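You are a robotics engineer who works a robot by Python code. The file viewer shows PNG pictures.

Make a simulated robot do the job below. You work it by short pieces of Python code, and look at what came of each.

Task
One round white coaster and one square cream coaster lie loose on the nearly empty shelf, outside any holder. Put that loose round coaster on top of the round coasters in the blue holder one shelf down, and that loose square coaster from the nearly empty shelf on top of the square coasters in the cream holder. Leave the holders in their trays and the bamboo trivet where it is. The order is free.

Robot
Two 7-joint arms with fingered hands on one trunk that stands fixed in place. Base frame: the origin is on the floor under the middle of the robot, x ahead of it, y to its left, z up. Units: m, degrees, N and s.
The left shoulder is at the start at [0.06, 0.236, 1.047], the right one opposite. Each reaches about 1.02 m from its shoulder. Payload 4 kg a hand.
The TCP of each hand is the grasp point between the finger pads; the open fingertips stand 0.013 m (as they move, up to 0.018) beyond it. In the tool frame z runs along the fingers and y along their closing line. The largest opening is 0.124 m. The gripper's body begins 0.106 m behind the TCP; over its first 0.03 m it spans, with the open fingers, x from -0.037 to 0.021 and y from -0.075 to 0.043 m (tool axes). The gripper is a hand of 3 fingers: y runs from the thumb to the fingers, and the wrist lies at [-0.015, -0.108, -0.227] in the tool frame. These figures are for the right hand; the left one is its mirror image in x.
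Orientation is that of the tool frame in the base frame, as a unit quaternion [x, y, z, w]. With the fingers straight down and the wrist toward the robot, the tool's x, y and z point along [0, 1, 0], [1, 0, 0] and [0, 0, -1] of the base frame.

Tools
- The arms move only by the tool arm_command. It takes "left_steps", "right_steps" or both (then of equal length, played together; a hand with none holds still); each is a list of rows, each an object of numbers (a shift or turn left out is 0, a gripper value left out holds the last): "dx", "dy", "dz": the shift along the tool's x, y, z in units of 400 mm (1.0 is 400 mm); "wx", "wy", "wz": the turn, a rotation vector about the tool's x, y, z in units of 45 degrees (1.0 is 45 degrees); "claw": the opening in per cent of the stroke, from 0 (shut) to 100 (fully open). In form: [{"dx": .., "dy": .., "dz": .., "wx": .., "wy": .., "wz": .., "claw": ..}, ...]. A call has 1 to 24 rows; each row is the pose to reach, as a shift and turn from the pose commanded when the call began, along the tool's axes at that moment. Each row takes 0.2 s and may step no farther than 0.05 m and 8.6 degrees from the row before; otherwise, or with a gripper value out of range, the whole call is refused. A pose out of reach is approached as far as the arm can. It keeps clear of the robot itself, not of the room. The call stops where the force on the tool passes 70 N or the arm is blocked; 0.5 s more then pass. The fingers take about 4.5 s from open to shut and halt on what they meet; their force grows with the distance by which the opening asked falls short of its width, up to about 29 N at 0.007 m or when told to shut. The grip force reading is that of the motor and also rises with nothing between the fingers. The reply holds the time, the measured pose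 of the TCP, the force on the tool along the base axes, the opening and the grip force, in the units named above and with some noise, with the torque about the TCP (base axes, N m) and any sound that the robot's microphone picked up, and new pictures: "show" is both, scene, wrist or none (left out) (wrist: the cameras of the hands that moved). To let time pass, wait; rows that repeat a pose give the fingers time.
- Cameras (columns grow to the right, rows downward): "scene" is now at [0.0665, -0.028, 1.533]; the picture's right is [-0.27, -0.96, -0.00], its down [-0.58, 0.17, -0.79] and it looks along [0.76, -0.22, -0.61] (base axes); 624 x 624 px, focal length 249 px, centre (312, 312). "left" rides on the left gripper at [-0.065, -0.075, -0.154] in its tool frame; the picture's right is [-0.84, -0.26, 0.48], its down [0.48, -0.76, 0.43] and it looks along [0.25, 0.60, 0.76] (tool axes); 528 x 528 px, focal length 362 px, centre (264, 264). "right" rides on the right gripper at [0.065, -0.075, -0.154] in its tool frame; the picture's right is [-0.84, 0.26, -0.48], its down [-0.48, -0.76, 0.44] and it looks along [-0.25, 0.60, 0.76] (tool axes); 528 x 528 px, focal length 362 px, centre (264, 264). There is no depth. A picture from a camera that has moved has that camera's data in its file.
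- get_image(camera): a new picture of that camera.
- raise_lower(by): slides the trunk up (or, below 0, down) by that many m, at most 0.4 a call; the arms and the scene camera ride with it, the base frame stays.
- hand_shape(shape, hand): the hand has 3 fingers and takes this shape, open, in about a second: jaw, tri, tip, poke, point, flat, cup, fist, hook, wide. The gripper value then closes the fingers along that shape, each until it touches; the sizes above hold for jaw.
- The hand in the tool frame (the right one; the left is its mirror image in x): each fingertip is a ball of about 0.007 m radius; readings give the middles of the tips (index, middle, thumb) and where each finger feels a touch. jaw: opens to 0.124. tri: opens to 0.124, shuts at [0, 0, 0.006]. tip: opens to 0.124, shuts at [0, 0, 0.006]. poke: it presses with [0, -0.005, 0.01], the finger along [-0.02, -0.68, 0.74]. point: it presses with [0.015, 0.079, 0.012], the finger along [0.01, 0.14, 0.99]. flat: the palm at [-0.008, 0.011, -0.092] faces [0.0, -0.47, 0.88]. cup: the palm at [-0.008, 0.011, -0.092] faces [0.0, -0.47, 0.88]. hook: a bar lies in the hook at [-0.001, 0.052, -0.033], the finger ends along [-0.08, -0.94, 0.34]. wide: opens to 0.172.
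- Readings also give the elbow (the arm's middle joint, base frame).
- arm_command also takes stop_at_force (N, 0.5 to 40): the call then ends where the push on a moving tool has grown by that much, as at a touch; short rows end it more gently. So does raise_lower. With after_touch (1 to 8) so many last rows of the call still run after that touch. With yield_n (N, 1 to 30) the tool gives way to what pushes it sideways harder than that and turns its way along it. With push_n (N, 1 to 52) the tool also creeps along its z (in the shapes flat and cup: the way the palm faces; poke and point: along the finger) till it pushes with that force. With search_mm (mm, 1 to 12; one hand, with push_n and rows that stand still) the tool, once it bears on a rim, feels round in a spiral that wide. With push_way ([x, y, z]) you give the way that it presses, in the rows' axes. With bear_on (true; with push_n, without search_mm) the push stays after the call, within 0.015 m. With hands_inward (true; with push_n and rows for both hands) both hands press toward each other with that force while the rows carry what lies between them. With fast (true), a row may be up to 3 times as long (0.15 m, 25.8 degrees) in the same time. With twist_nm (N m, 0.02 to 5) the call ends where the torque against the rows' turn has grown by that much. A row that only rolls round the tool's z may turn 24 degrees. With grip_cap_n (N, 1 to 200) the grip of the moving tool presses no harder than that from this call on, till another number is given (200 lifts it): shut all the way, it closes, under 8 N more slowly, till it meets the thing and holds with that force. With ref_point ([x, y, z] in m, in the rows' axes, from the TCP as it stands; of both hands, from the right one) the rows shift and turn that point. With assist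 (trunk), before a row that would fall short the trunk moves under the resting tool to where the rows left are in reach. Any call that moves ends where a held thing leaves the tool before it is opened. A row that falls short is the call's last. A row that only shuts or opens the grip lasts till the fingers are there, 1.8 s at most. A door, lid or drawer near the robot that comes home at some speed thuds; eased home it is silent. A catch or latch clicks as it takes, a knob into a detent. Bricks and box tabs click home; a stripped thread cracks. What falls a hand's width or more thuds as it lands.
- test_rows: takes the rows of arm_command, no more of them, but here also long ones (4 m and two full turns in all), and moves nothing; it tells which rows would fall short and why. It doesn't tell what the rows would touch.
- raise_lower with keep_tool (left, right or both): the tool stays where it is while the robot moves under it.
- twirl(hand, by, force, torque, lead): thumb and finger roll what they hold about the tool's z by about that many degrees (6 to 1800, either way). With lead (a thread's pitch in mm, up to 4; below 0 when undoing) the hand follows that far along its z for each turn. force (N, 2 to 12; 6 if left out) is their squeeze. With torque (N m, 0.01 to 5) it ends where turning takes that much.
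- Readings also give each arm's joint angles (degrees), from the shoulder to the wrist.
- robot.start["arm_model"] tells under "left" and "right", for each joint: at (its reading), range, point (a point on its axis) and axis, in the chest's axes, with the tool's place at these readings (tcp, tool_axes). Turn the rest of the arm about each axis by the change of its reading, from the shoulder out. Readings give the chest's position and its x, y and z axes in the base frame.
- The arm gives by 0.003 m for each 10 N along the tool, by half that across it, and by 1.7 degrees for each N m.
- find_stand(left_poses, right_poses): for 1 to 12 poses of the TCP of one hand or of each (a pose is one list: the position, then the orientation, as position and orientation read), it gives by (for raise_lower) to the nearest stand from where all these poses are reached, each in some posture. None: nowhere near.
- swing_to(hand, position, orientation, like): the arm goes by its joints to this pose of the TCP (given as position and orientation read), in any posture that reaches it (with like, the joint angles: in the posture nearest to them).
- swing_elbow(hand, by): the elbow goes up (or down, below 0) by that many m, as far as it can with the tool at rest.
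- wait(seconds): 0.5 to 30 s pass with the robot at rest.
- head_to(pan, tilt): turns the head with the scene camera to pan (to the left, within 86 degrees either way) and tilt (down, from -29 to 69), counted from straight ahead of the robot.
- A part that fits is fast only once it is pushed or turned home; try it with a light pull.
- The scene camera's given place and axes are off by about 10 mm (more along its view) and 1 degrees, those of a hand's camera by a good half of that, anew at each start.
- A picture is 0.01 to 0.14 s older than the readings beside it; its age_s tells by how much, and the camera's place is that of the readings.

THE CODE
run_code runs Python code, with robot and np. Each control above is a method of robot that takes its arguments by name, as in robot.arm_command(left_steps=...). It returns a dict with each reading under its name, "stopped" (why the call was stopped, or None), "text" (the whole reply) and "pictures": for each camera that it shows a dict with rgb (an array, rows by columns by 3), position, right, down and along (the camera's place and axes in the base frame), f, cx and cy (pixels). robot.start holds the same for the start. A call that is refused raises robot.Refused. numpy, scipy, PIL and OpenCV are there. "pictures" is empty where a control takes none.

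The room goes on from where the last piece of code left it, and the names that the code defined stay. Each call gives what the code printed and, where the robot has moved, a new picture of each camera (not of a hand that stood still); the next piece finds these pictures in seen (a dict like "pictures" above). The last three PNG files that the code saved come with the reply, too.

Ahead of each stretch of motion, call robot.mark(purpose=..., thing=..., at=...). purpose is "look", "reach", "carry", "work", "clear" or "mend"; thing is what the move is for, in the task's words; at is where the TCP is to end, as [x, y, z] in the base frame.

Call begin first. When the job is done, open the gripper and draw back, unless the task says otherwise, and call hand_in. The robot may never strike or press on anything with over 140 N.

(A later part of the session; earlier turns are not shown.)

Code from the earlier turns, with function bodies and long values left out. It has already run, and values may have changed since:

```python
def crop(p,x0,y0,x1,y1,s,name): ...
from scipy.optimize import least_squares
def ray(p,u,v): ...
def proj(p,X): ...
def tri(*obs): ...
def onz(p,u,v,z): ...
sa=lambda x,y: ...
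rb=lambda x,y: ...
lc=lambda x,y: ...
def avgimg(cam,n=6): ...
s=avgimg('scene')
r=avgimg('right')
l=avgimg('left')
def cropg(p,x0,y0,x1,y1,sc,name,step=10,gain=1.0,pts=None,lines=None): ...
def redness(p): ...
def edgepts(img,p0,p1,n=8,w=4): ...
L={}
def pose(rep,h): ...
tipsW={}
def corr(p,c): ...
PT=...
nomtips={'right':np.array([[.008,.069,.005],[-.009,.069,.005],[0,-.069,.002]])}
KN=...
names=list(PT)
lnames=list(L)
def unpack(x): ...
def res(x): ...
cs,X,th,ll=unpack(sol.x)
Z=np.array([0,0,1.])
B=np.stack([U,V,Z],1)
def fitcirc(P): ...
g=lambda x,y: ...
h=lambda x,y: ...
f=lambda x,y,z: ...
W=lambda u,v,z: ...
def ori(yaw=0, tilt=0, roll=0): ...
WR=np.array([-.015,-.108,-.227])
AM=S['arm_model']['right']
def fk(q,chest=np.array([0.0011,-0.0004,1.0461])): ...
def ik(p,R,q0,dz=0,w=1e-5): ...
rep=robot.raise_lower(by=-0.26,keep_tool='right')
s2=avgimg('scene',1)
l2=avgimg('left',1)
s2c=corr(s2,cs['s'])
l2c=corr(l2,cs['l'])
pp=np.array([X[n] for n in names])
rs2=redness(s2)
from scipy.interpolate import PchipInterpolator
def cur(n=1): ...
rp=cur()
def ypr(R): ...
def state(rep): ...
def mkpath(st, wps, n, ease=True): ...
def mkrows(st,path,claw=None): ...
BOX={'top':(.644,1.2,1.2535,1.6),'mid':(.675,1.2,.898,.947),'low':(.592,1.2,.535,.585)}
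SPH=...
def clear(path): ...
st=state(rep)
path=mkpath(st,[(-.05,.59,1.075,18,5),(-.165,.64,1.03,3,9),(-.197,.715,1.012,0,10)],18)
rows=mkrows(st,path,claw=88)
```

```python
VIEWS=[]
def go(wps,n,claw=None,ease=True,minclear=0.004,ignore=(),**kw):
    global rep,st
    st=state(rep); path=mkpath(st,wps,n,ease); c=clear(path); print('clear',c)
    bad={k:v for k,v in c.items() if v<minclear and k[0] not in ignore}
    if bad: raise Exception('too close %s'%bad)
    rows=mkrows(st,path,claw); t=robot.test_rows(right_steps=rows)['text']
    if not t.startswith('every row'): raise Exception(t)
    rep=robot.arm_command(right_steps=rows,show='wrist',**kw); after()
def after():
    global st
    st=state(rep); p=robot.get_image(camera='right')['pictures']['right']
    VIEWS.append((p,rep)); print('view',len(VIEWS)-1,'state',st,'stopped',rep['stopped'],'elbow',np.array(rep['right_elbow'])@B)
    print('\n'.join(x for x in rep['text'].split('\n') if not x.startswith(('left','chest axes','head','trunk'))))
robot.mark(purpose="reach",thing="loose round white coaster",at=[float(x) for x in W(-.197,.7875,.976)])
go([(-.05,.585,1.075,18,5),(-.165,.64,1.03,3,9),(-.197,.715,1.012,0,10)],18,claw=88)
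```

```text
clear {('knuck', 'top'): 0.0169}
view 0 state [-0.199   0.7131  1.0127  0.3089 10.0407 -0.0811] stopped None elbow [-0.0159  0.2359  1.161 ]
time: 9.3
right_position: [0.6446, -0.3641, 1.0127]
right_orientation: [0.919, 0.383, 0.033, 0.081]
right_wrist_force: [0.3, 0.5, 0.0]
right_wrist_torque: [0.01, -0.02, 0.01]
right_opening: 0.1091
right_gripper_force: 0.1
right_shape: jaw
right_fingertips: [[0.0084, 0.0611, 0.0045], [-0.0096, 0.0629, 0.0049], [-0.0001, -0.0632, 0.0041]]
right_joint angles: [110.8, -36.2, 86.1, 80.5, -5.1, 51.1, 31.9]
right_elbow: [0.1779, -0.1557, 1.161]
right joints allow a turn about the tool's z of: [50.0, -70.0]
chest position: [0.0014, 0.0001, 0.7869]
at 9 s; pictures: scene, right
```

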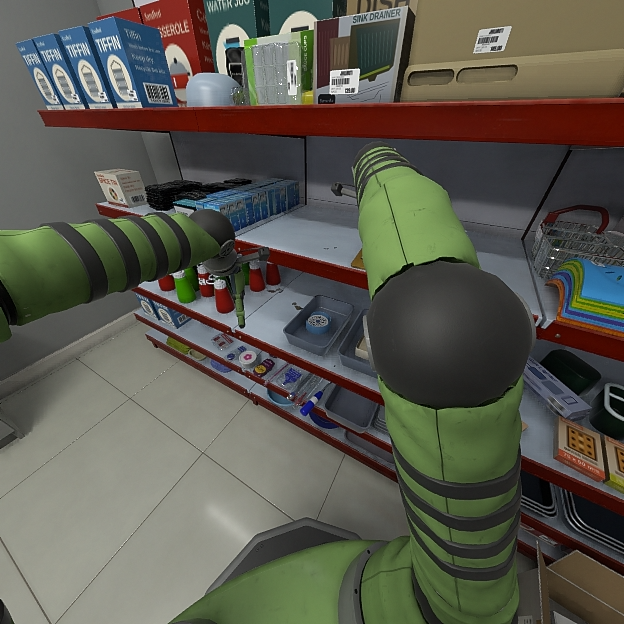

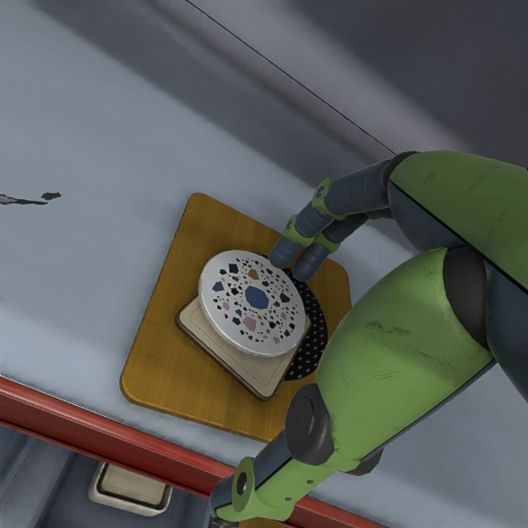

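```python
v0=corr(VIEWS[0][0],cs['r'])
def circ(u,v,z,R,n=72): return [W(u+R*np.cos(a),v+R*np.sin(a),z) for a in np.linspace(0,2*np.pi,n)]
def sqr(u,v,z,a,yaw,rad=.005):
    P=[]
    for k,(sx,sy) in enumerate([(1,1),(-1,1),(-1,-1),(1,-1)]):
        for t in np.linspace(0,np.pi/2,6)+k*np.pi/2: P.append([sx*(a/2-rad)+rad*np.cos(t),sy*(a/2-rad)+rad*np.sin(t)])
    P.append(P[0]);c,s_=np.cos(np.radians(yaw)),np.sin(np.radians(yaw))
    return [W(u+c*x-s_*y,v+s_*x+c*y,z) for x,y in P]
cropg(v0,165,240,335,410,7,'a.png',gain=1.5)
cropg(v0,165,240,335,410,7,'b.png',gain=1.5,lines=[circ(-.197,.7875,.9638,.0435),sqr(-.1945,.773,.958,.081,-19)])
print(VIEWS[0][0]['position'],rep['right_orientation'],rep['right_position'])
```

```text
[ 0.6187 -0.2454  1.1513] [0.919, 0.383, 0.033, 0.081] [0.6446, -0.3641, 1.0127]
at 9 s; pictures: a.png, b.png
```

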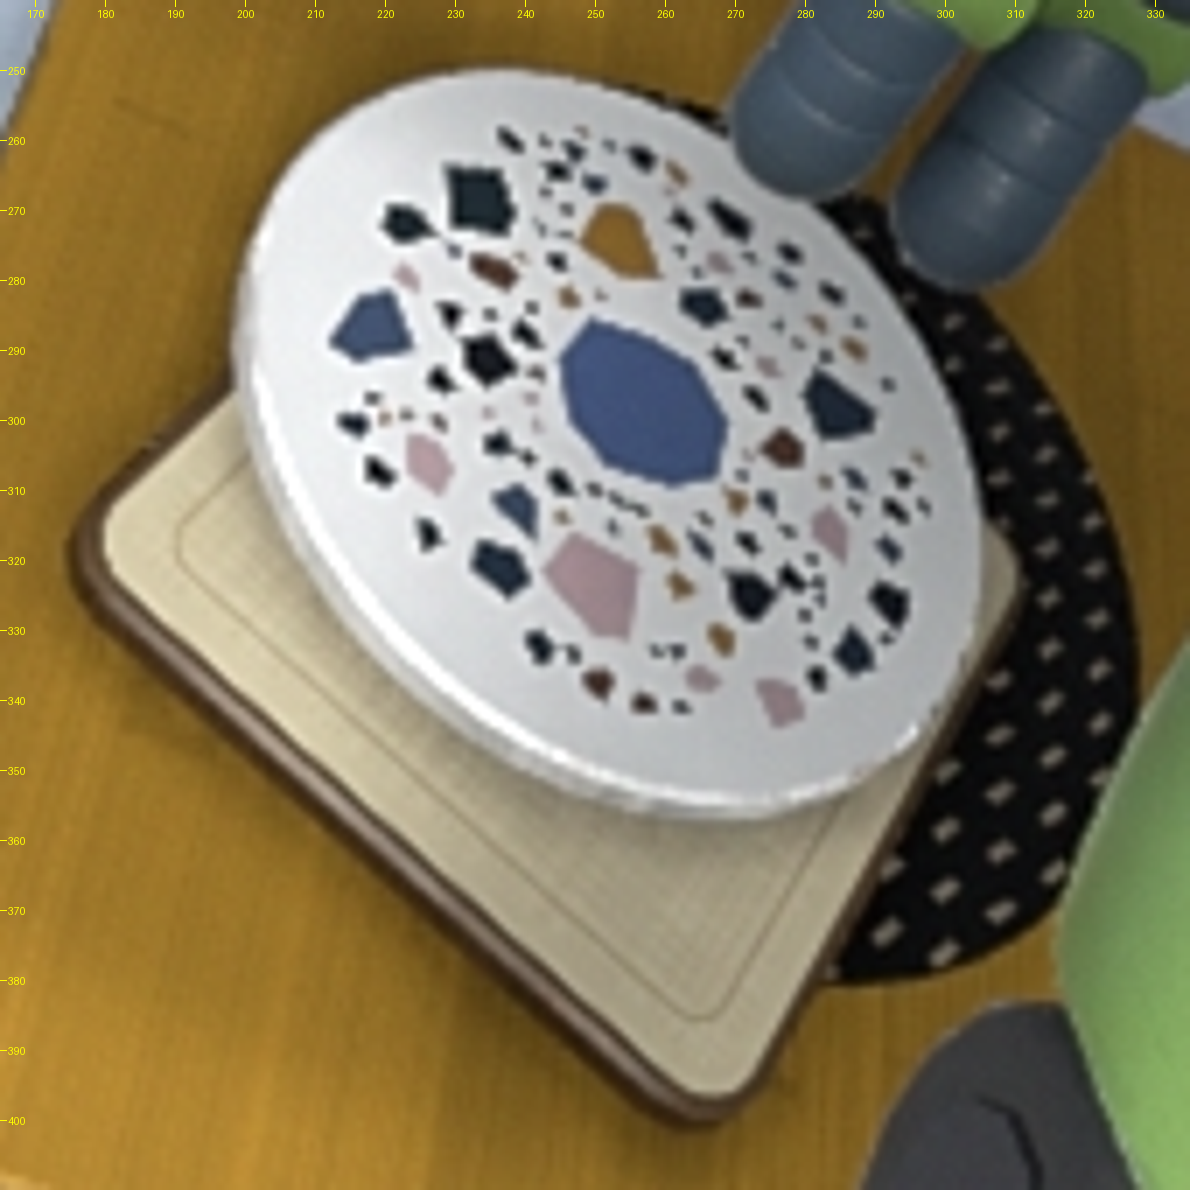

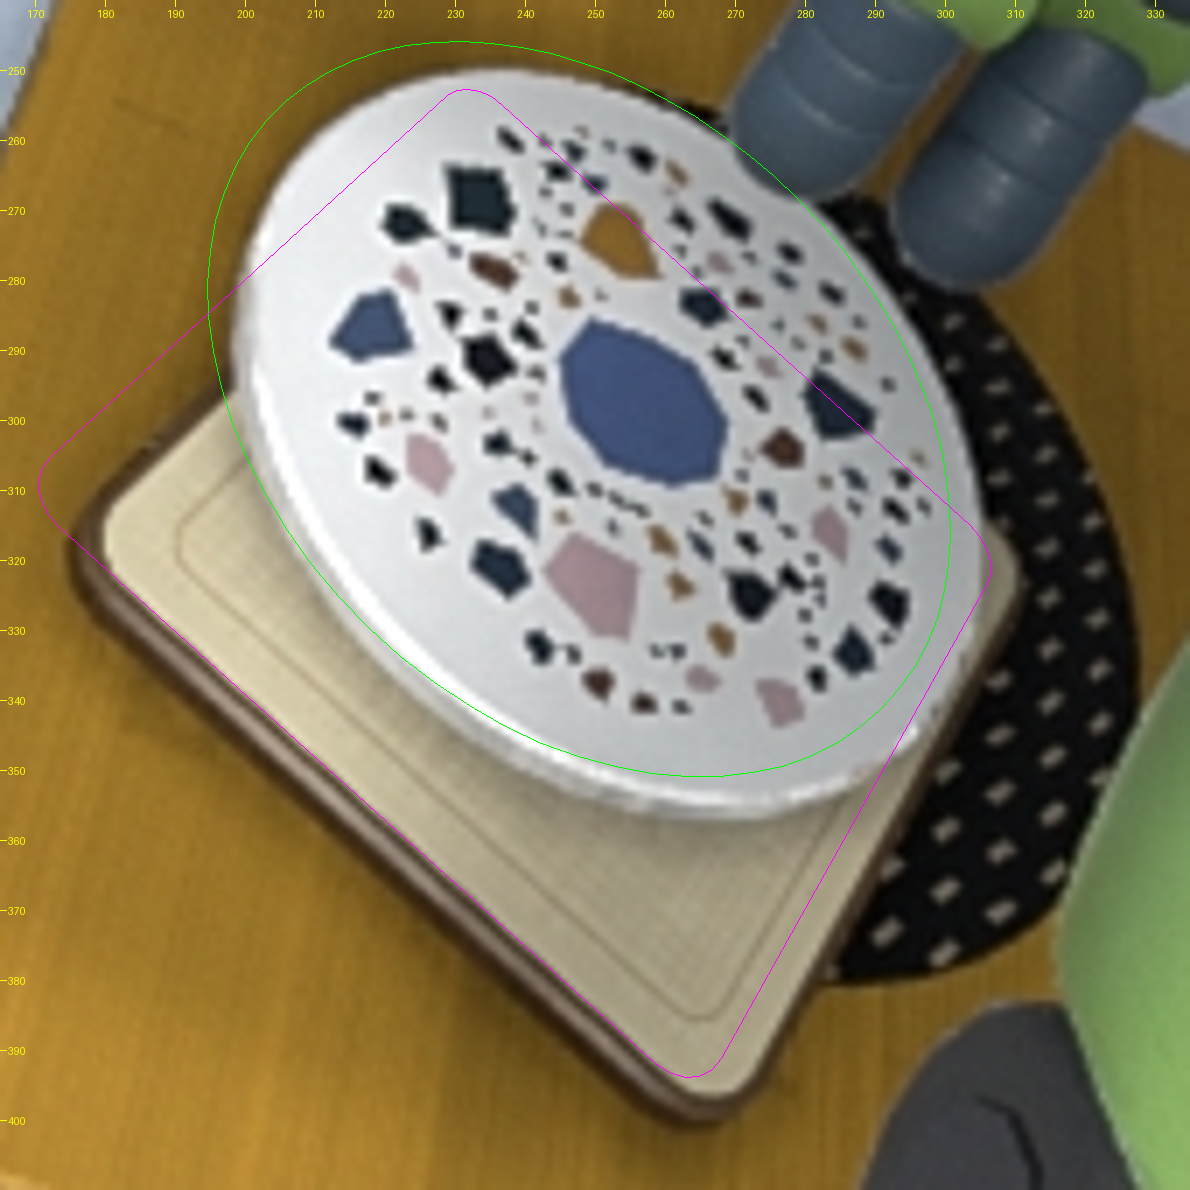

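```python
VW={'s':('s',s),'r':('r',r),'l':('l',l),'s2':('s',s2),'l2':('l',l2),'v0':('r',VIEWS[0][0])}
def add(view,x0,y0,sc,d):
    for k,(x,y) in d.items():
        PT[k]=[o for o in PT.get(k,[]) if o[0]!=view]+[(view,x0+x/sc,y0+y/sc)]
add('r',175,105,10,{'c_pink':(384,360),'c_or':(630,326),'c_sq':(555,230),'c_tri':(678,492),'c_sp':(348,243),'c_pl':(431,493),'c_p2':(583,505),'sqL':(122,122),'sqF':(152,552),'sqR':(738,688)})
add('v0',165,240,7,{'round':(642,403),'c_pink':(593,586),'c_or':(620,240),'c_sq':(481,199),'c_tri':(838,407),'c_sp':(429,463),'c_pl':(780,700),'c_p2':(830,532),'sqL':(103,540),'sqF':(715,1096),'sqR':(1018,575)})
add('s2',270,230,7,{'round':(770,167),'blue':(335,638),'speck':(449,954),'scr1':(457,123),'scr2':(398,131)})
add('s2',440,180,4,{'rivMRR':(468,623),'rivLR':(69,1021),'seamR':(138,1020),'box':(146,956)})
add('l2',440,100,9,{'blue':(661,510)})
TK=[('r',nomtips['right'][0],282.6,248.2),('r',nomtips['right'][1],305.5,260.8),('v0',np.array([.0082,.0617,.0047]),165+802/7,240+124/7),('v0',np.array([-.009,.0617,.0047]),165+966/7,240+218/7)]
KN=KN[:8]+[('s2',tipsW['right'][0],440+199/4,180+184/4),('s2',tipsW['right'][1],440+231/4,180+181/4),('s2',tipsW['right'][2],440+542/4,180+299/4)]
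p_,R_=pose(VIEWS[0][1],'right')
KN+=[('v0',p_+R_.apply(t),u,v) for _,t,u,v in TK[2:]]
PLANES=[['round','c_pink','c_or','c_sq','c_tri','c_sp','c_pl','c_p2'],['sqL','sqF','sqR']]
def bundle(show=None):
    global cs,X,ll,CV
    names=[n for n in PT if len(PT[n])>1]; vn=list(VW)
    Cn={k:corr(VW[k][1],cs[VW[k][0]]) for k in vn}
    X0=np.array([tri(*[(Cn[c],u,v) for c,u,v in PT[n]])[0] for n in names])
    a=18+6*len(vn);b=a+3*len(names)
    def un(x):
        c={k:x[6*i:6*i+6] for i,k in enumerate('srl')}; e=x[18:a].reshape(-1,6)
        return c,e,{k:corr(VW[k][1],c[VW[k][0]]+e[i]) for i,k in enumerate(vn)},dict(zip(names,x[a:b].reshape(-1,3))),x[b],dict(zip(lnames,x[b+1:].reshape(-1,2)))
    def res(x):
        c,e,C,X,th,ll=un(x);R=[c['s']/[.008,.008,.014,.012,.012,.012]]
        for k in 'rl': R.append(c[k]/[.004,.004,.007,.007,.007,.007])
        R.append((e/[.0004,.0004,.0004,.0012,.0012,.0012]).ravel())
        for n in names:
            for k,u,v in PT[n]: R.append((proj(C[k],X[n])-[u,v])/(1.2 if n.startswith('sq') else .45))
        for k,Wp,u,v in KN: R.append((proj(C[k],Wp)-[u,v])/1.0)
        V_=np.array([np.cos(th),np.sin(th),0]);U_=np.array([np.sin(th),-np.cos(th),0])
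        for n in lnames:
            A=V_*ll[n][0]+[0,0,ll[n][1]]
            for k,pts in L[n]:
                N=np.cross(A-C[k]['position'],U_);N/=np.linalg.norm(N);p=C[k]
                D=p['along']+np.outer((pts[:,0]-p['cx'])/p['f'],p['right'])+np.outer((pts[:,1]-p['cy'])/p['f'],p['down'])
                R.append(D@N/np.linalg.norm(D,axis=1)*p['f']/1.5)
        R.append([(ll['toptop'][0]-.655)/.01])
        for i,j in (('rivML','rivMRR'),('rivLL','rivLR'),('rivLLL','rivLR'),('seamL','seamR')):
            R.append([(X[i][2]-X[j][2])/.002,(X[i]-X[j])@V_/.002])
        R.append([(X['speck'][2]-X['seamR'][2])/.002,(X['scr1'][2]-X['scr2'][2])/.002])
        for P in PLANES:
            z=np.array([X[n][2] for n in P if n in X]);R.append((z-z.mean())/.0003)
        return np.concatenate(R)
    x0=np.concatenate([cs['s'],cs['r'],cs['l'],np.zeros(6*len(vn)),X0.ravel(),[th],np.array([ll[n] for n in lnames]).ravel()])
    so=least_squares(res,x0,loss='soft_l1',x_scale='jac',max_nfev=30)
    cs,e,CV,X,t,ll=un(so.x)
    print('cost',so.cost,len(so.fun),np.degrees(t),ll)
    for k in cs: print(k,cs[k][:3],np.degrees(cs[k][3:]))
    for n in names:
        if show is None or n.startswith(show): print(n,X[n]@B,[(k,np.round(proj(CV[k],X[n])-[u,v],1).tolist()) for k,u,v in PT[n]])
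bundle()
zr=X['round'][2]
f=lambda x,y,z:onz(CV['v0'],165+x/7,240+y/7,z)@B
print(fitcirc([f(x,y,zr-.0007) for x,y in [(500,68),(650,98),(900,280),(975,460),(975,640),(900,755),(730,808),(560,765),(400,655),(290,505),(247,340),(280,190),(370,100)]]))
print('near bottom edge',[ (z,np.linalg.norm(f(400,685,z)[:2]-(X['round']@B)[:2])) for z in (zr-.004,zr-.006)])
```

```text
cost 17.866054454457792 325 -45.17944686788977 {'midtop': array([0.6875, 0.9388]), 'midbot': array([0.6758, 0.9004]), 'lowtop': array([0.5996, 0.5782]), 'toptop': array([0.655 , 1.3044]), 'topbot': array([0.6437, 1.2555])}
s [ 0.0021 -0.0124  0.003 ] [-0.0979 -0.1038 -0.3359]
r [-0.0027 -0.0028  0.0025] [0.1574 0.1622 0.8401]
l [-0.0031 -0.0038 -0.0027] [ 0.4172 -0.1057  0.4986]
rivML [-0.6691  0.6783  0.9181] [('s', [-0.2, 0.5]), ('l', [0.0, -0.2])]
rivLL [-0.6678  0.594   0.5612] [('s', [-0.4, 0.0]), ('l', [0.1, -0.1])]
rivLLL [-0.7358  0.5949  0.561 ] [('s', [0.1, -0.2]), ('l', [-0.0, 0.1])]
rivMRR [0.2346 0.6765 0.9178] [('s', [-0.1, -0.1]), ('r', [0.0, 0.2]), ('s2', [-0.3, -0.1])]
rivLR [0.1641 0.5925 0.5612] [('s', [0.1, 0.2]), ('r', [-0.0, -0.2]), ('s2', [0.2, 0.1])]
speck [-0.248   0.6259  0.5883] [('s', [-0.0, -0.0]), ('r', [0.0, 0.1]), ('s2', [-0.1, -0.0])]
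blue [-0.3995  0.7831  0.6215] [('s', [-0.1, -0.0]), ('r', [-0.1, 0.2]), ('l', [-0.1, 0.0]), ('s2', [-0.1, 0.0]), ('l2', [0.0, -0.1])]
round [-0.1949  0.7853  0.9669] [('s', [0.2, 0.1]), ('r', [-0.0, -0.1]), ('v0', [-0.1, 0.0]), ('s2', [0.2, -0.4])]
scr1 [-0.3473  0.7954  0.9494] [('s', [0.1, -0.1]), ('r', [-0.0, 0.1]), ('s2', [-0.1, 0.0])]
scr2 [-0.367   0.7741  0.949 ] [('s', [0.1, -0.2]), ('r', [-0.0, -0.0]), ('s2', [0.1, 0.1])]
seamR [0.1987 0.5974 0.5881] [('s', [0.0, -0.3]), ('r', [-0.1, -0.1]), ('s2', [0.2, 0.2])]
seamL [-0.7019  0.5986  0.5881] [('s', [0.1, 0.2]), ('l', [-0.1, -0.1])]
box [0.1975 0.644  0.6   ] [('s', [0.1, 0.3]), ('r', [-0.0, -0.1]), ('s2', [0.0, -0.1])]
c_pink [-0.1954  0.7615  0.9668] [('r', [-0.4, 0.0]), ('v0', [0.1, -0.1])]
c_or [-0.2017  0.8049  0.9668] [('r', [0.1, -0.2]), ('v0', [0.0, 0.1])]
c_sq [-0.2179  0.8001  0.9669] [('r', [0.0, 0.1]), ('v0', [-0.0, 0.0])]
c_tri [-0.1726  0.7983  0.9669] [('r', [0.1, 0.1]), ('v0', [-0.1, 0.1])]
c_sp [-0.2147  0.7655  0.9669] [('r', [0.1, 0.1]), ('v0', [-0.1, 0.0])]
c_pl [-0.1737  0.7592  0.9669] [('r', [-0.0, 0.0]), ('v0', [-0.0, -0.0])]
c_p2 [-0.1711  0.7818  0.9669] [('r', [-0.0, -0.0]), ('v0', [0.0, -0.0])]
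sqL [-0.2395  0.7451  0.9616] [('r', [0.6, 0.1]), ('v0', [-0.2, 0.2])]
sqF [-0.1709  0.7209  0.9616] [('r', [0.8, -0.4]), ('v0', [-0.1, 0.3])]
sqR [-0.144   0.7947  0.9616] [('r', [-1.0, 0.4]), ('v0', [0.3, -0.5])]
(array([-0.1942,  0.7857]), np.float64(0.043753871979226616), array([-0.0005, -0.0003,  0.002 , -0.0004, -0.0007, -0.0005, -0.0002,
        0.    ,  0.0006,  0.0007,  0.0002, -0.0004, -0.0006]))
near bottom edge [(np.float64(0.9628549293809997), np.float64(0.043492726649013845)), (np.float64(0.9608549293809997), np.float64(0.04197402765699438))]
at 9 s; pictures: none, as the robot has not moved
```

```python
def scene_check(box=(300,100,460,230),sc=6,name='w.png'):
    sp=corr(robot.get_image(camera='scene')['pictures']['scene'],cs['s'])
    _,_,pts=fk(rep['right_joint angles'],np.array(rep['chest position'])); w=pts[5]
    d=w-sp['position'];d/=np.linalg.norm(d);e1=np.cross(d,Z);e1/=np.linalg.norm(e1);e2=np.cross(d,e1)
    ring=[w+.04*(np.cos(a)*e1+np.sin(a)*e2) for a in np.linspace(0,6.29,50)]
    cropg(sp,*box,sc,name,gain=1.6,lines=[ring,[pts[3],w]]); print('wrist',w@B); return sp
sp=scene_check()
BOX={'top':(.642,1.2,1.2545,1.6),'mid':(.675,1.2,.899,.949),'low':(.592,1.2,.535,.588)}
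```

```text
wrist [-0.1823  0.566   1.2188]
at 9 s; pictures: w.png
```

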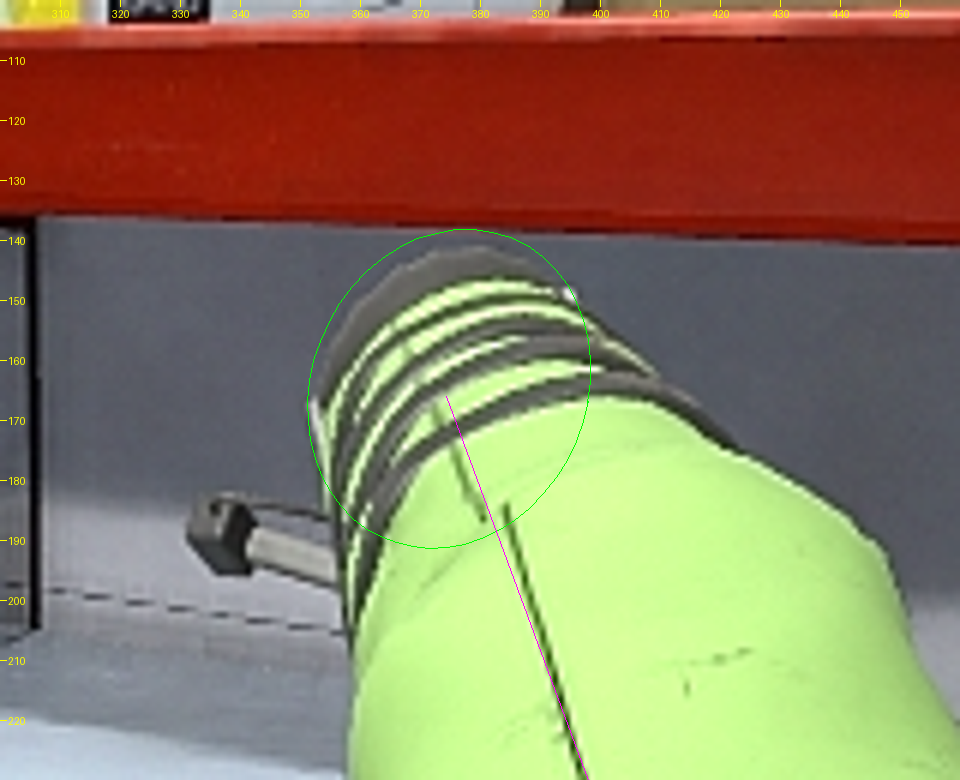

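```python
SPH['wrist']=(WR,.04)
go([(-.196,.752,.997,0,7.5),(-.1945,.7845,.985,0,2.5)],10,claw=80)
sp=scene_check()
v1=corr(VIEWS[-1][0],cs['r'])
p_,R_=pose(rep,'right')
cropg(v1,130,230,400,528,4,'a.png',gain=1.6,lines=[circ(-.1945,.7855,.9665,.0435)],pts=proj(v1,p_+R_.apply(rep['right_fingertips'])))
print((p_+R_.apply(rep['right_fingertips']))@B)
```

```text
clear {('wrist', 'top'): 0.0074, ('thumb', 'mid'): 0.0173, ('tips', 'mid'): 0.0217}
Traceback (most recent call last):
  File "code18", line 3, in <module>
    go([(-.196,.752,.997,0,7.5),(-.1945,.7845,.985,0,2.5)],10,claw=80)
    ~~^^^^^^^^^^^^^^^^^^^^^^^^^^^^^^^^^^^^^^^^^^^^^^^^^^^^^^^^^^^^^^^^
  File "code14", line 9, in go
    if not t.startswith('every row'): raise Exception(t)
                                      ^^^^^^^^^^^^^^^^^^
Exception: right hand would fall short: row 8, 9, 10 (row 8: joint 1 at its end (1 is at the shoulder); short by 0.005 m and 1.0 degrees; another posture of the arm reaches the last pose; with assist the robot looks for a place from which the rows are in reach)
right fingertips at the last pose, as now bent (base frame): [[0.74, -0.457, 0.983], [0.728, -0.47, 0.983], [0.647, -0.375, 0.978]]
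at 9 s; pictures: scene
```

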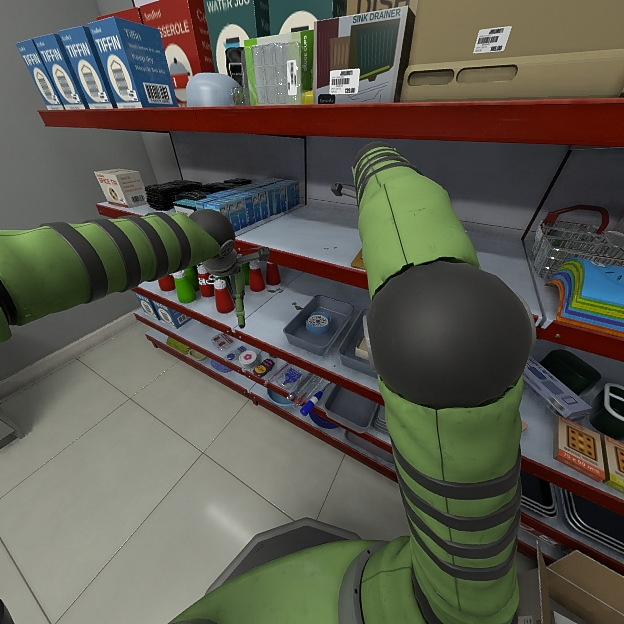

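```python
ch=np.array(rep['chest position']); dzc=ch[2]-1.0461
qa=np.array(rep['right_joint angles'])
def jpath(qa,qb,n=21):
    out=[];el=[]
    for t in np.linspace(0,1,n):
        p,R,pts=fk(qa+(qb-qa)*t,ch); out.append(np.r_[p@B,ypr(R)]); el.append(np.r_[pts[3]@B,pts[5]@B])
    return np.array(out),np.array(el)
def ik1(p,R,q1,q0):
    rg=np.array(AM['range'])[1:]
    def f(x):
        a,b,_=fk(np.r_[q1,x],ch);return np.r_[a-p,(b*R.inv()).as_rotvec()*.3]
    so=least_squares(f,np.clip(q0[1:],rg[:,0]+1,rg[:,1]-1),bounds=(rg[:,0],rg[:,1]))
    return np.r_[q1,so.x],np.linalg.norm(so.fun)
p,R=W(-.197,.715,1.012),ori(0,10)
for q1 in (-70,-50,-30,-10,10,25):
    qb,e=ik1(p,R,q1,np.array([0,20,-15,75,-45,55,50.]))
    P,E=jpath(qa,qb,11)
    print(q1,np.round(qb),round(e,4),'elbow',E[-1,:3],clear(P)); print(np.c_[P,E[:,3:]][[2,5,8]])
```

```text
-70 [-70.  32. -90.  82. -13.  51.  37.] 0.004 elbow [0.0033 0.2434 1.167 ] {('flange', 'top'): -0.0179, ('knuck', 'top'): -0.0078, ('cam', 'top'): -0.022, ('pip', 'top'): 0.0346, ('wrist', 'top'): -0.0249, ('pip', 'mid'): -0.015, ('tips', 'mid'): -0.008, ('thumb', 'mid'): -0.008, ('knuck', 'mid'): 0.0131, ('thumb2', 'mid'): 0.0049}
[[-0.0683  0.6983  1.149  -6.6705 13.6142 21.6912  0.0111  0.5352  1.323 ]
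 [-0.0271  0.7831  1.0193 -5.6533 -4.716  30.8396  0.0925  0.679   1.2144]
 [-0.1464  0.7739  0.9036 -1.8538 -7.6204 11.0797 -0.0904  0.6946  1.1355]]
-50 [-50.  14. -47.  80. -48.  62.  58.] 0.0 elbow [0.093  0.3213 1.1696] {('flange', 'top'): -0.0243, ('knuck', 'top'): -0.025, ('pip', 'top'): 0.0153, ('cam', 'top'): -0.0176, ('wrist', 'top'): -0.0264, ('tips', 'mid'): 0.0392, ('thumb', 'mid'): 0.031}
[[-0.1057  0.6725  1.1511 -4.9881 16.6816 14.277  -0.0497  0.502   1.3271]
 [-0.0298  0.7189  1.1213 -7.547   7.2077 24.2869  0.0591  0.5742  1.3067]
 [-0.1213  0.7474  1.0121 -3.1741  1.3794 12.3927 -0.0642  0.6313  1.2277]]
-30 [-30.  11. -21.  80. -56.  67.  62.] 0.0 elbow [0.1121 0.3458 1.1625] {('flange', 'top'): -0.0199, ('knuck', 'top'): -0.0187, ('pip', 'top'): 0.0237, ('cam', 'top'): -0.0041, ('wrist', 'top'): -0.0037}
[[-0.1225  0.671   1.1364 -3.8336 16.1262 11.0594 -0.0752  0.5032  1.3176]
 [-0.047   0.6987  1.1341 -7.0048  9.9782 20.0259  0.0269  0.5466  1.3202]
 [-0.115   0.734   1.0404 -3.6758  4.4193 11.4295 -0.0633  0.6064  1.2507]]
-10 [-10.  11.   4.  80. -62.  70.  64.] 0.0 elbow [0.124  0.3643 1.1554] {('flange', 'top'): -0.0173, ('knuck', 'top'): -0.0052, ('pip', 'top'): 0.0392, ('cam', 'top'): 0.0026, ('wrist', 'top'): 0.0137}
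[[-0.1358  0.6731  1.1193 -2.8386 14.9934  8.4942 -0.0954  0.5096  1.3059]
 [-0.0678  0.6881  1.1313 -5.9084 11.0656 15.8486 -0.0068  0.5345  1.3206]
 [-0.117   0.7235  1.054  -3.6431  6.4318  9.7045 -0.0723  0.5888  1.2616]]
10 [ 10.  12.  28.  80. -67.  74.  66.] 0.0 elbow [0.1346 0.3843 1.1462] {('flange', 'top'): -0.0069, ('knuck', 'top'): 0.0118, ('cam', 'top'): 0.0153, ('wrist', 'top'): 0.0245}
[[-0.147   0.6763  1.1002 -1.8988 13.4342  6.1913 -0.1127  0.5185  1.2929]
 [-0.089   0.6827  1.1186 -4.4347 10.9378 11.5846 -0.0402  0.5313  1.3133]
 [-0.1238  0.7151  1.0581 -3.1314  7.6351  7.3891 -0.0872  0.5768  1.2647]]
25 [ 25.  14.  48.  80. -72.  78.  68.] 0.0 elbow [0.1435 0.4059 1.1344] {('flange', 'top'): -0.001, ('knuck', 'top'): 0.0293, ('cam', 'top'): 0.0241, ('wrist', 'top'): 0.0286}
[[-0.154   0.6784  1.0845 -1.1308 11.8608  4.4747 -0.1242  0.5263  1.2825]
 [-0.1039  0.6802  1.1033 -3.007   9.9352  8.159  -0.0643  0.5337  1.3037]
 [-0.1306  0.71    1.0553 -2.3606  7.9201  5.2092 -0.1006  0.5713  1.2628]]
at 9 s; pictures: none, as the robot has not moved
```

```python
def clearq(qs):
    m=1;tp=[]
    for q in qs:
        p,R,pts=fk(q,ch);tp.append(p@B)
        for k,(o,rad) in SPH.items():
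            c=(p+R.apply(o))@B
            for b,(v0,v1,z0,z1) in BOX.items():
                m=min(m,np.hypot(max(v0-c[1],0,c[1]-v1),max(z0-c[2],0,c[2]-z1))-rad)
    tp=np.array(tp);return m,np.linalg.norm(np.diff(tp,axis=0),axis=1).sum(),tp
print('start',clearq([qa,qa])[0])
out=[]
for u in (-.197,-.16,-.12):
  for v in (.62,.65,.68):
    for z in (.99,1.01):
      for tl in (8,15):
        for q1 in (0,15,30,45):
            qb,e=ik1(W(u,v,z),ori(0,tl),q1,np.array([0,10,20+q1,85,-65,70,60.]))
            if e>1e-3 or qb[1]<3: continue
            m,ln,tp=clearq([qa+(qb-qa)*t for t in np.linspace(0,1,11)])
            out.append((round(m,3),round(ln+np.linalg.norm(tp[-1]-[-.195,.785,.985]),3),u,v,z,tl,np.round(qb),tp[5]))
out.sort(key=lambda a:(-min(a[0],.04),a[1]))
for o in out[:20]: print(*o)
```

```text
start 0.04013053596814907
0.038 0.338 -0.197 0.62 1.01 15 [ 45.   9.  78.  97. -77.  84.  81.] [-0.1426  0.6349  1.04  ]
0.038 0.342 -0.197 0.62 0.99 15 [ 45.   8.  75. 100. -76.  81.  83.] [-0.1407  0.6378  1.0307]
0.037 0.377 -0.197 0.62 0.99 15 [ 30.   4.  57. 100. -73.  77.  82.] [-0.1313  0.6375  1.0516]
0.036 0.32 -0.197 0.65 0.99 15 [ 45.  12.  75.  97. -80.  82.  82.] [-0.1313  0.6516  1.037 ]
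0.036 0.373 -0.197 0.62 1.01 15 [ 30.   5.  58.  97. -72.  79.  80.] [-0.1334  0.635   1.0617]
0.036 0.417 -0.197 0.62 0.99 15 [ 15.   3.  40. 100. -71.  75.  82.] [-0.1189  0.6364  1.0682]
0.035 0.316 -0.197 0.65 1.01 15 [ 45.  14.  79.  93. -81.  85.  79.] [-0.1332  0.6482  1.046 ]
0.035 0.346 -0.197 0.62 1.01 8 [ 45.  17.  83.  91. -77.  92.  78.] [-0.1422  0.6303  1.046 ]
0.035 0.414 -0.197 0.62 1.01 15 [ 15.   4.  42.  97. -71.  77.  79.] [-0.1207  0.634   1.0785]
0.034 0.359 -0.197 0.65 0.99 15 [ 30.   7.  55.  97. -75.  76.  80.] [-0.1227  0.6525  1.0594]
0.034 0.382 -0.197 0.62 1.01 8 [ 30.   8.  58.  91. -67.  82.  75.] [-0.1348  0.6339  1.0709]
0.033 0.291 -0.16 0.68 1.01 15 [ 45.   3.  64.  94. -71.  71.  73.] [-0.1227  0.6667  1.0602]
0.033 0.307 -0.197 0.68 0.99 15 [ 45.  17.  76.  93. -84.  83.  79.] [-0.1223  0.6651  1.0438]
0.033 0.314 -0.16 0.65 1.01 8 [ 45.   3.  65.  92. -63.  76.  69.] [-0.1321  0.6506  1.0609]
0.033 0.328 -0.197 0.65 0.99 8 [ 45.  18.  80.  91. -78.  88.  78.] [-0.1323  0.6478  1.0443]
0.033 0.33 -0.197 0.65 1.01 8 [ 45.  26.  90.  88. -87.  99.  76.] [-0.1305  0.6403  1.0493]
0.033 0.348 -0.197 0.62 0.99 8 [ 45.  13.  78.  94. -73.  86.  79.] [-0.1418  0.635   1.0381]
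0.033 0.355 -0.197 0.65 1.01 15 [ 30.   7.  57.  93. -74.  78.  78.] [-0.1249  0.6499  1.0694]
0.033 0.385 -0.197 0.62 0.99 8 [ 30.   7.  57.  94. -67.  79.  77.] [-0.1333  0.6366  1.0609]
0.033 0.4 -0.197 0.65 1.01 15 [ 15.   5.  39.  93. -72.  75.  77.] [-0.1121  0.6495  1.0865]
at 9 s; pictures: none, as the robot has not moved
```

```python
for g_ in [(-.197,.62,.99,15),(-.21,.61,.99,15),(-.197,.65,.99,15)]:
  print(g_)
  for q1 in (-40,-20,0,20,40,55,70):
    qb,e=ik1(W(*g_[:3]),ori(0,g_[3]),q1,np.array([0,10,20+q1,85,-65,70,60.]))
    m,ln,tp=clearq([qa+(qb-qa)*t for t in np.linspace(0,1,21)])
    print(np.round(qb),round(e,4),round(m,3),round(ln,3),fk(qb,ch)[2][3]@B)
p,R,_=fk(qa,ch);print(p@B,ypr(R),st)
```

```text
(-0.197, 0.62, 0.99, 15)
[-40.   3. -17. 100. -69.  72.  81.] 0.0 0.009 0.409 [0.1658 0.3217 1.1683]
[-20.   2.   4. 100. -70.  73.  81.] 0.0 0.025 0.352 [0.1677 0.3267 1.1665]
[  0.   3.  25. 100. -71.  74.  81.] 0.0 0.034 0.295 [0.1695 0.332  1.1646]
[ 20.   3.  46. 100. -72.  76.  82.] 0.0 0.035 0.239 [0.1719 0.3394 1.1618]
[ 40.   6.  69. 100. -75.  79.  83.] 0.0 0.037 0.188 [0.1768 0.3567 1.1547]
[ 55.  13.  90. 101. -81.  86.  85.] 0.0061 0.039 0.16 [0.1917 0.3971 1.1331]
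[ 70.  -4.  90. 102. -66.  67.  80.] 0.0127 0.04 0.119 [0.1732 0.2971 1.1738]
(-0.21, 0.61, 0.99, 15)
[-40.   4. -15.  99. -69.  73.  82.] 0.0 0.011 0.409 [0.1565 0.3215 1.1693]
[-20.   4.   6.  99. -70.  75.  82.] 0.0 0.027 0.353 [0.1591 0.3291 1.1667]
[  0.   4.  27.  99. -71.  76.  83.] 0.0 0.034 0.296 [0.1616 0.3373 1.1638]
[ 20.   6.  49.  99. -73.  78.  84.] 0.0 0.035 0.242 [0.1648 0.3494 1.1591]
[ 40.  11.  74.  99. -78.  84.  85.] 0.0 0.038 0.196 [0.1711 0.3827 1.1439]
[ 55.  12.  90. 102. -80.  84.  86.] 0.0147 0.038 0.162 [0.1909 0.3881 1.138 ]
[ 70.  -6.  90. 103. -64.  66.  80.] 0.0187 0.04 0.125 [0.1673 0.2839 1.1773]
(-0.197, 0.65, 0.99, 15)
[-40.   4. -21.  97. -68.  69.  78.] 0.0 0.002 0.431 [0.1543 0.3252 1.1683]
[-20.   4.   0.  97. -69.  70.  78.] 0.0 0.018 0.373 [0.158  0.3334 1.1654]
[  0.   4.  22.  97. -71.  72.  79.] 0.0 0.032 0.313 [0.1615 0.3417 1.1622]
[ 20.   6.  43.  97. -73.  74.  80.] 0.0 0.033 0.254 [0.1657 0.3529 1.1576]
[ 40.   9.  68.  97. -77.  79.  81.] 0.0 0.035 0.197 [0.1734 0.3778 1.1459]
[ 55.  17.  90.  99. -85.  86.  83.] 0.0099 0.038 0.164 [0.1936 0.4205 1.1189]
[ 70.   0.  90. 101. -70.  68.  80.] 0.0225 0.04 0.111 [0.1851 0.3237 1.165 ]
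[-0.1981  0.7118  1.0145] [ 0.2394 10.1575  0.0061] [-0.199   0.7131  1.0127  0.3089 10.0407 -0.0811]
at 9 s; pictures: none, as the robot has not moved
```

```python
gp,gR=W(-.197,.63,.995),ori(0,15)
qb,e=ik1(gp,gR,25,np.array([0,10,45,85,-65,70,60.]));print(qb,e,clearq([qa+(qb-qa)*t for t in np.linspace(0,1,21)])[0])
robot.mark(purpose="reach",thing="loose round white coaster",at=[float(x) for x in gp])
rep=robot.swing_to(hand='right',position=[float(x) for x in gp],orientation=[float(x) for x in gR.as_quat()],like=[float(x) for x in qb]);after()
```

```text
[ 25.       4.6347  50.8101  97.8796 -72.5646  76.0641  80.7626] 4.4592667708418845e-09 0.03515118594274445
view 1 state [-0.1951  0.6306  0.995   0.1262 14.893  -0.0849] stopped None elbow [0.1713 0.3469 1.1579]
time: 14.2
right_position: [0.5836, -0.3085, 0.995]
right_orientation: [0.916, 0.38, 0.049, 0.12]
right_wrist_force: [-0.1, -0.6, 0.6]
right_wrist_torque: [-0.01, 0.01, -0.03]
right_opening: 0.1091
right_gripper_force: 0.0
right_shape: jaw
right_fingertips: [[0.0084, 0.0611, 0.0045], [-0.0096, 0.0629, 0.0049], [-0.0001, -0.0632, 0.0041]]
right_joint angles: [24.7, 4.4, 50.6, 97.9, -72.5, 76.2, 80.7]
right_elbow: [0.1238, -0.3665, 1.1579]
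chest position: [0.0013, -0.0002, 0.7872]
at 14 s; pictures: scene, right
```

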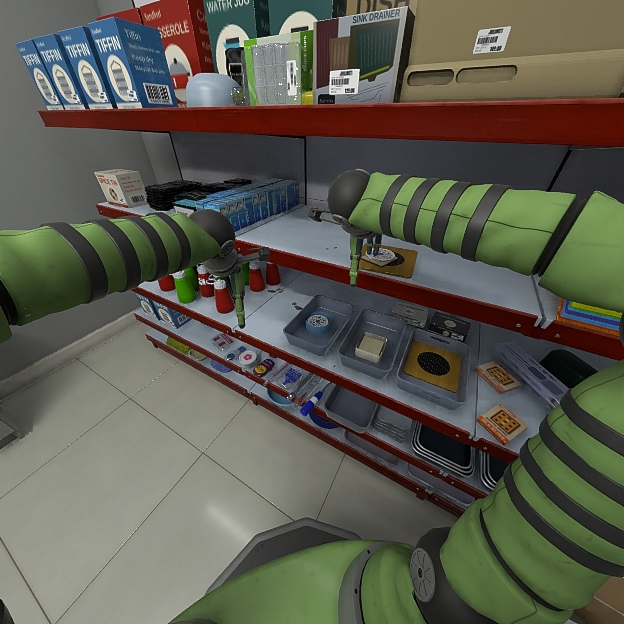

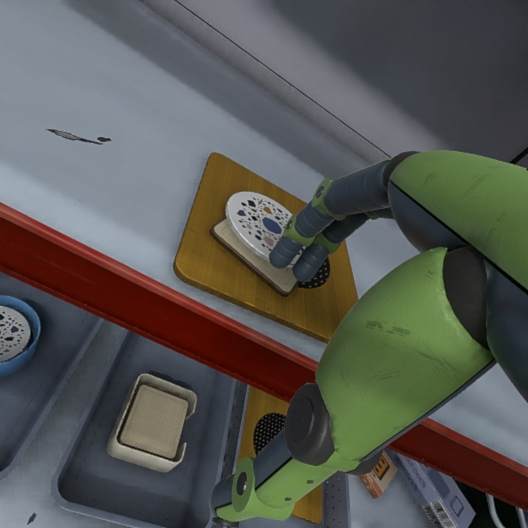

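```python
VW['v1']=('r',VIEWS[1][0]); v1=corr(VIEWS[1][0],cs['r'])
pp=np.array(list(X.values()))
cropg(v1,200,180,320,305,8,'a.png',gain=1.6,pts=proj(v1,pp))
cropg(v1,95,360,215,485,8,'b.png',gain=1.9)
cropg(v1,0,280,80,390,9,'c.png',gain=1.9)
st=state(rep)
path=np.array([(-.195,.70,.996,0,10,0),(-.1945,.7845,.985,0,2.5,0),(-.1945,.7845,.975,0,-2,0),(-.195,.70,.996,0,12,0),(-.195,.60,.99,0,15,0),(-.195,.60,.85,0,15,0),(-.2,.62,.72,0,15,0),(-.33,.72,.69,0,15,0),(-.4,.783,.65,0,9,0)])
print(robot.test_rows(right_steps=mkrows(st,path))['text'])
```

```text
every row is in reach
right fingertips at the last pose, as now bent (base frame): [[0.887, -0.308, 0.655], [0.875, -0.321, 0.655], [0.795, -0.227, 0.637]]
at 14 s; pictures: scene, a.png, b.png, c.png
```

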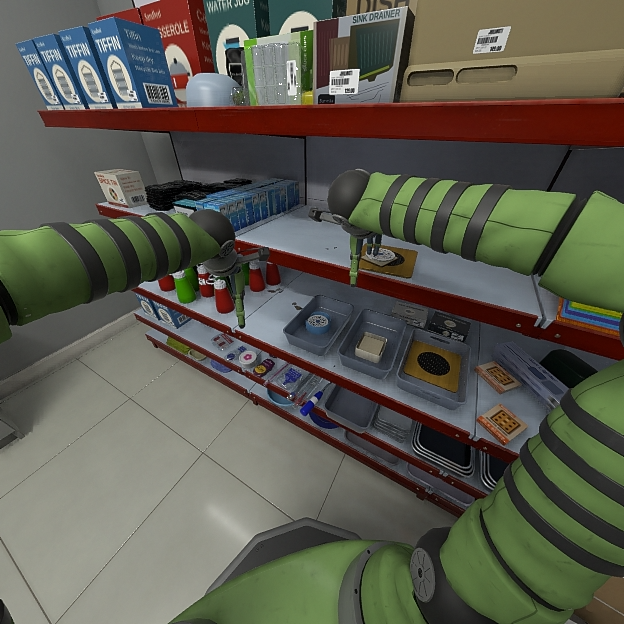

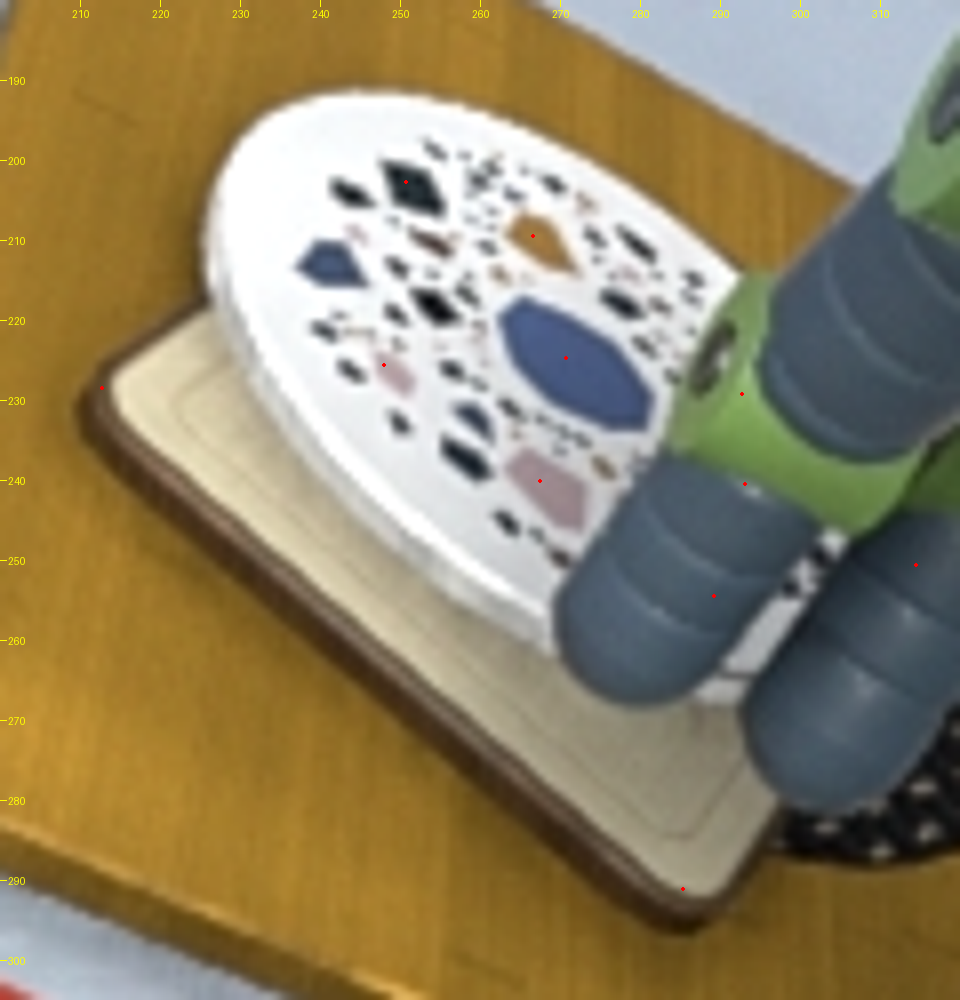

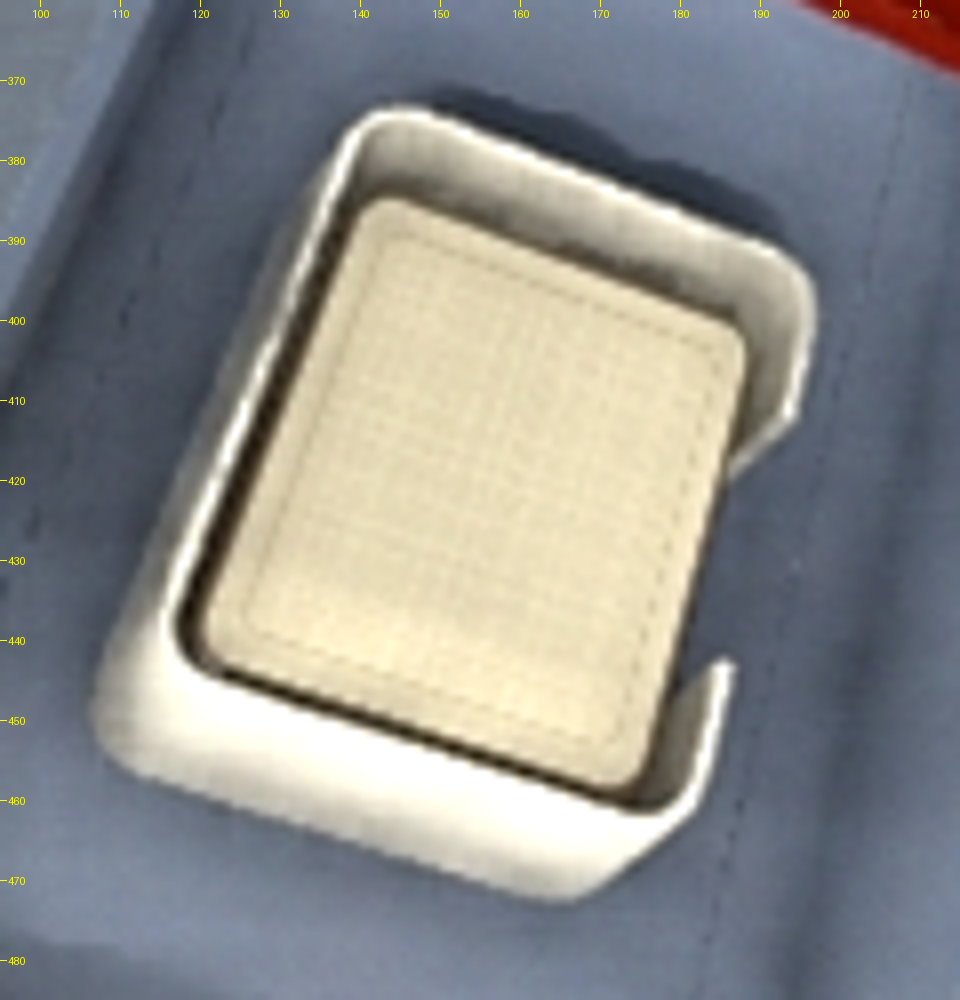

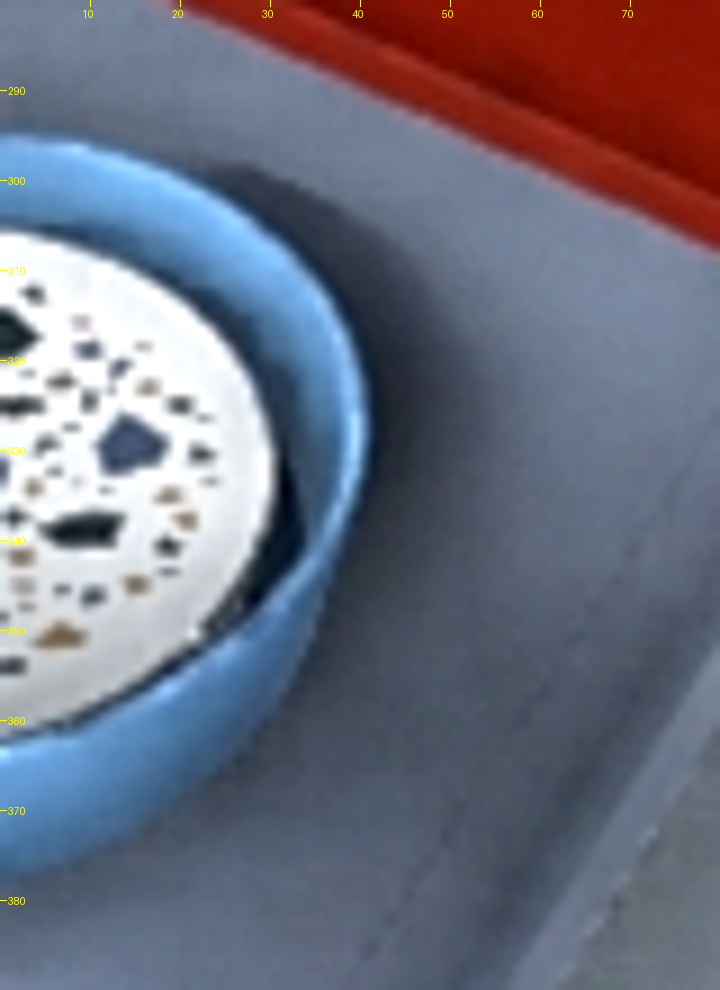

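```python
add('v1',200,180,8,{'round':(575,365),'c_pink':(548,488),'c_or':(539,242),'c_sq':(413,188),'c_sp':(394,373),'sqL':(111,390),'sqF':(698,895)})
bundle(show=('round','sq','blue'))
robot.mark(purpose="reach",thing="loose round white coaster",at=[float(x) for x in W(-.1945,.7855,.976)])
go([(-.195,.70,1.0,0,10.5),(-.195,.752,.995,0,7),(-.1945,.7845,.985,0,2.5)],13,claw=80)
sp=scene_check()
v2=corr(VIEWS[-1][0],cs['r'])
p_,R_=pose(rep,'right')
cropg(v2,130,230,400,528,4,'a.png',gain=1.6,lines=[circ(-.1945,.7855,.9665,.0435)],pts=proj(v2,p_+R_.apply(rep['right_fingertips'])))
print((p_+R_.apply(rep['right_fingertips']))@B)
```

```text
cost 19.19443332291837 345 -45.14841527105775 {'midtop': array([0.6872, 0.9392]), 'midbot': array([0.6755, 0.9009]), 'lowtop': array([0.5996, 0.5783]), 'toptop': array([0.655 , 1.3044]), 'topbot': array([0.6434, 1.2556])}
s [ 0.0022 -0.0123  0.0029] [-0.0978 -0.1182 -0.357 ]
r [-0.0028 -0.0029  0.0023] [0.1932 0.143  0.787 ]
l [-0.0031 -0.0039 -0.0028] [ 0.3872 -0.109   0.5041]
blue [-0.3995  0.7827  0.6217] [('s', [-0.1, 0.0]), ('r', [-0.1, 0.2]), ('l', [-0.1, 0.0]), ('s2', [-0.1, 0.0]), ('l2', [0.0, -0.1])]
round [-0.1949  0.7849  0.9671] [('s', [0.2, 0.1]), ('r', [-0.0, -0.0]), ('v0', [0.0, 0.1]), ('s2', [0.2, -0.4]), ('v1', [-0.1, -0.1])]
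sqL [-0.2395  0.7447  0.9621] [('r', [0.6, -0.1]), ('v0', [-0.2, 0.0]), ('v1', [-0.1, 0.3])]
sqF [-0.1708  0.7206  0.9621] [('r', [0.9, -0.5]), ('v0', [0.3, 0.4]), ('v1', [-0.5, 0.0])]
sqR [-0.1441  0.7942  0.9621] [('r', [-1.0, 0.2]), ('v0', [0.4, -0.5])]
clear {('thumb', 'mid'): 0.0173, ('wrist', 'top'): 0.0069, ('tips', 'mid'): 0.0217}
view 2 state [-0.1944  0.7842  0.9866 -0.0286  2.5557  0.1835] stopped None elbow [0.1149 0.4575 1.0996]
time: 17.3
right_position: [0.6916, -0.4177, 0.9866]
right_orientation: [0.924, 0.382, 0.01, 0.02]
right_wrist_force: [0.0, -0.4, 0.4]
right_wrist_torque: [0.02, -0.03, -0.02]
right_opening: 0.1003
right_gripper_force: 0.0
right_shape: jaw
right_fingertips: [[0.008, 0.0563, 0.0048], [-0.0092, 0.0568, 0.0055], [-0.0005, -0.0579, 0.0036]]
right_joint angles: [24.0, 24.1, 45.4, 65.3, -70.0, 80.3, 57.6]
right_elbow: [0.2419, -0.405, 1.0996]
right joints allow a turn about the tool's z of: [50.0, -100.0]
chest position: [0.0016, -0.0004, 0.7872]
wrist [-0.1784  0.6637  1.2105]
[[-0.2024  0.8407  0.9843]
 [-0.1852  0.8412  0.9836]
 [-0.1939  0.7265  0.9804]]
at 17 s; pictures: scene, right, w.png, a.png
```

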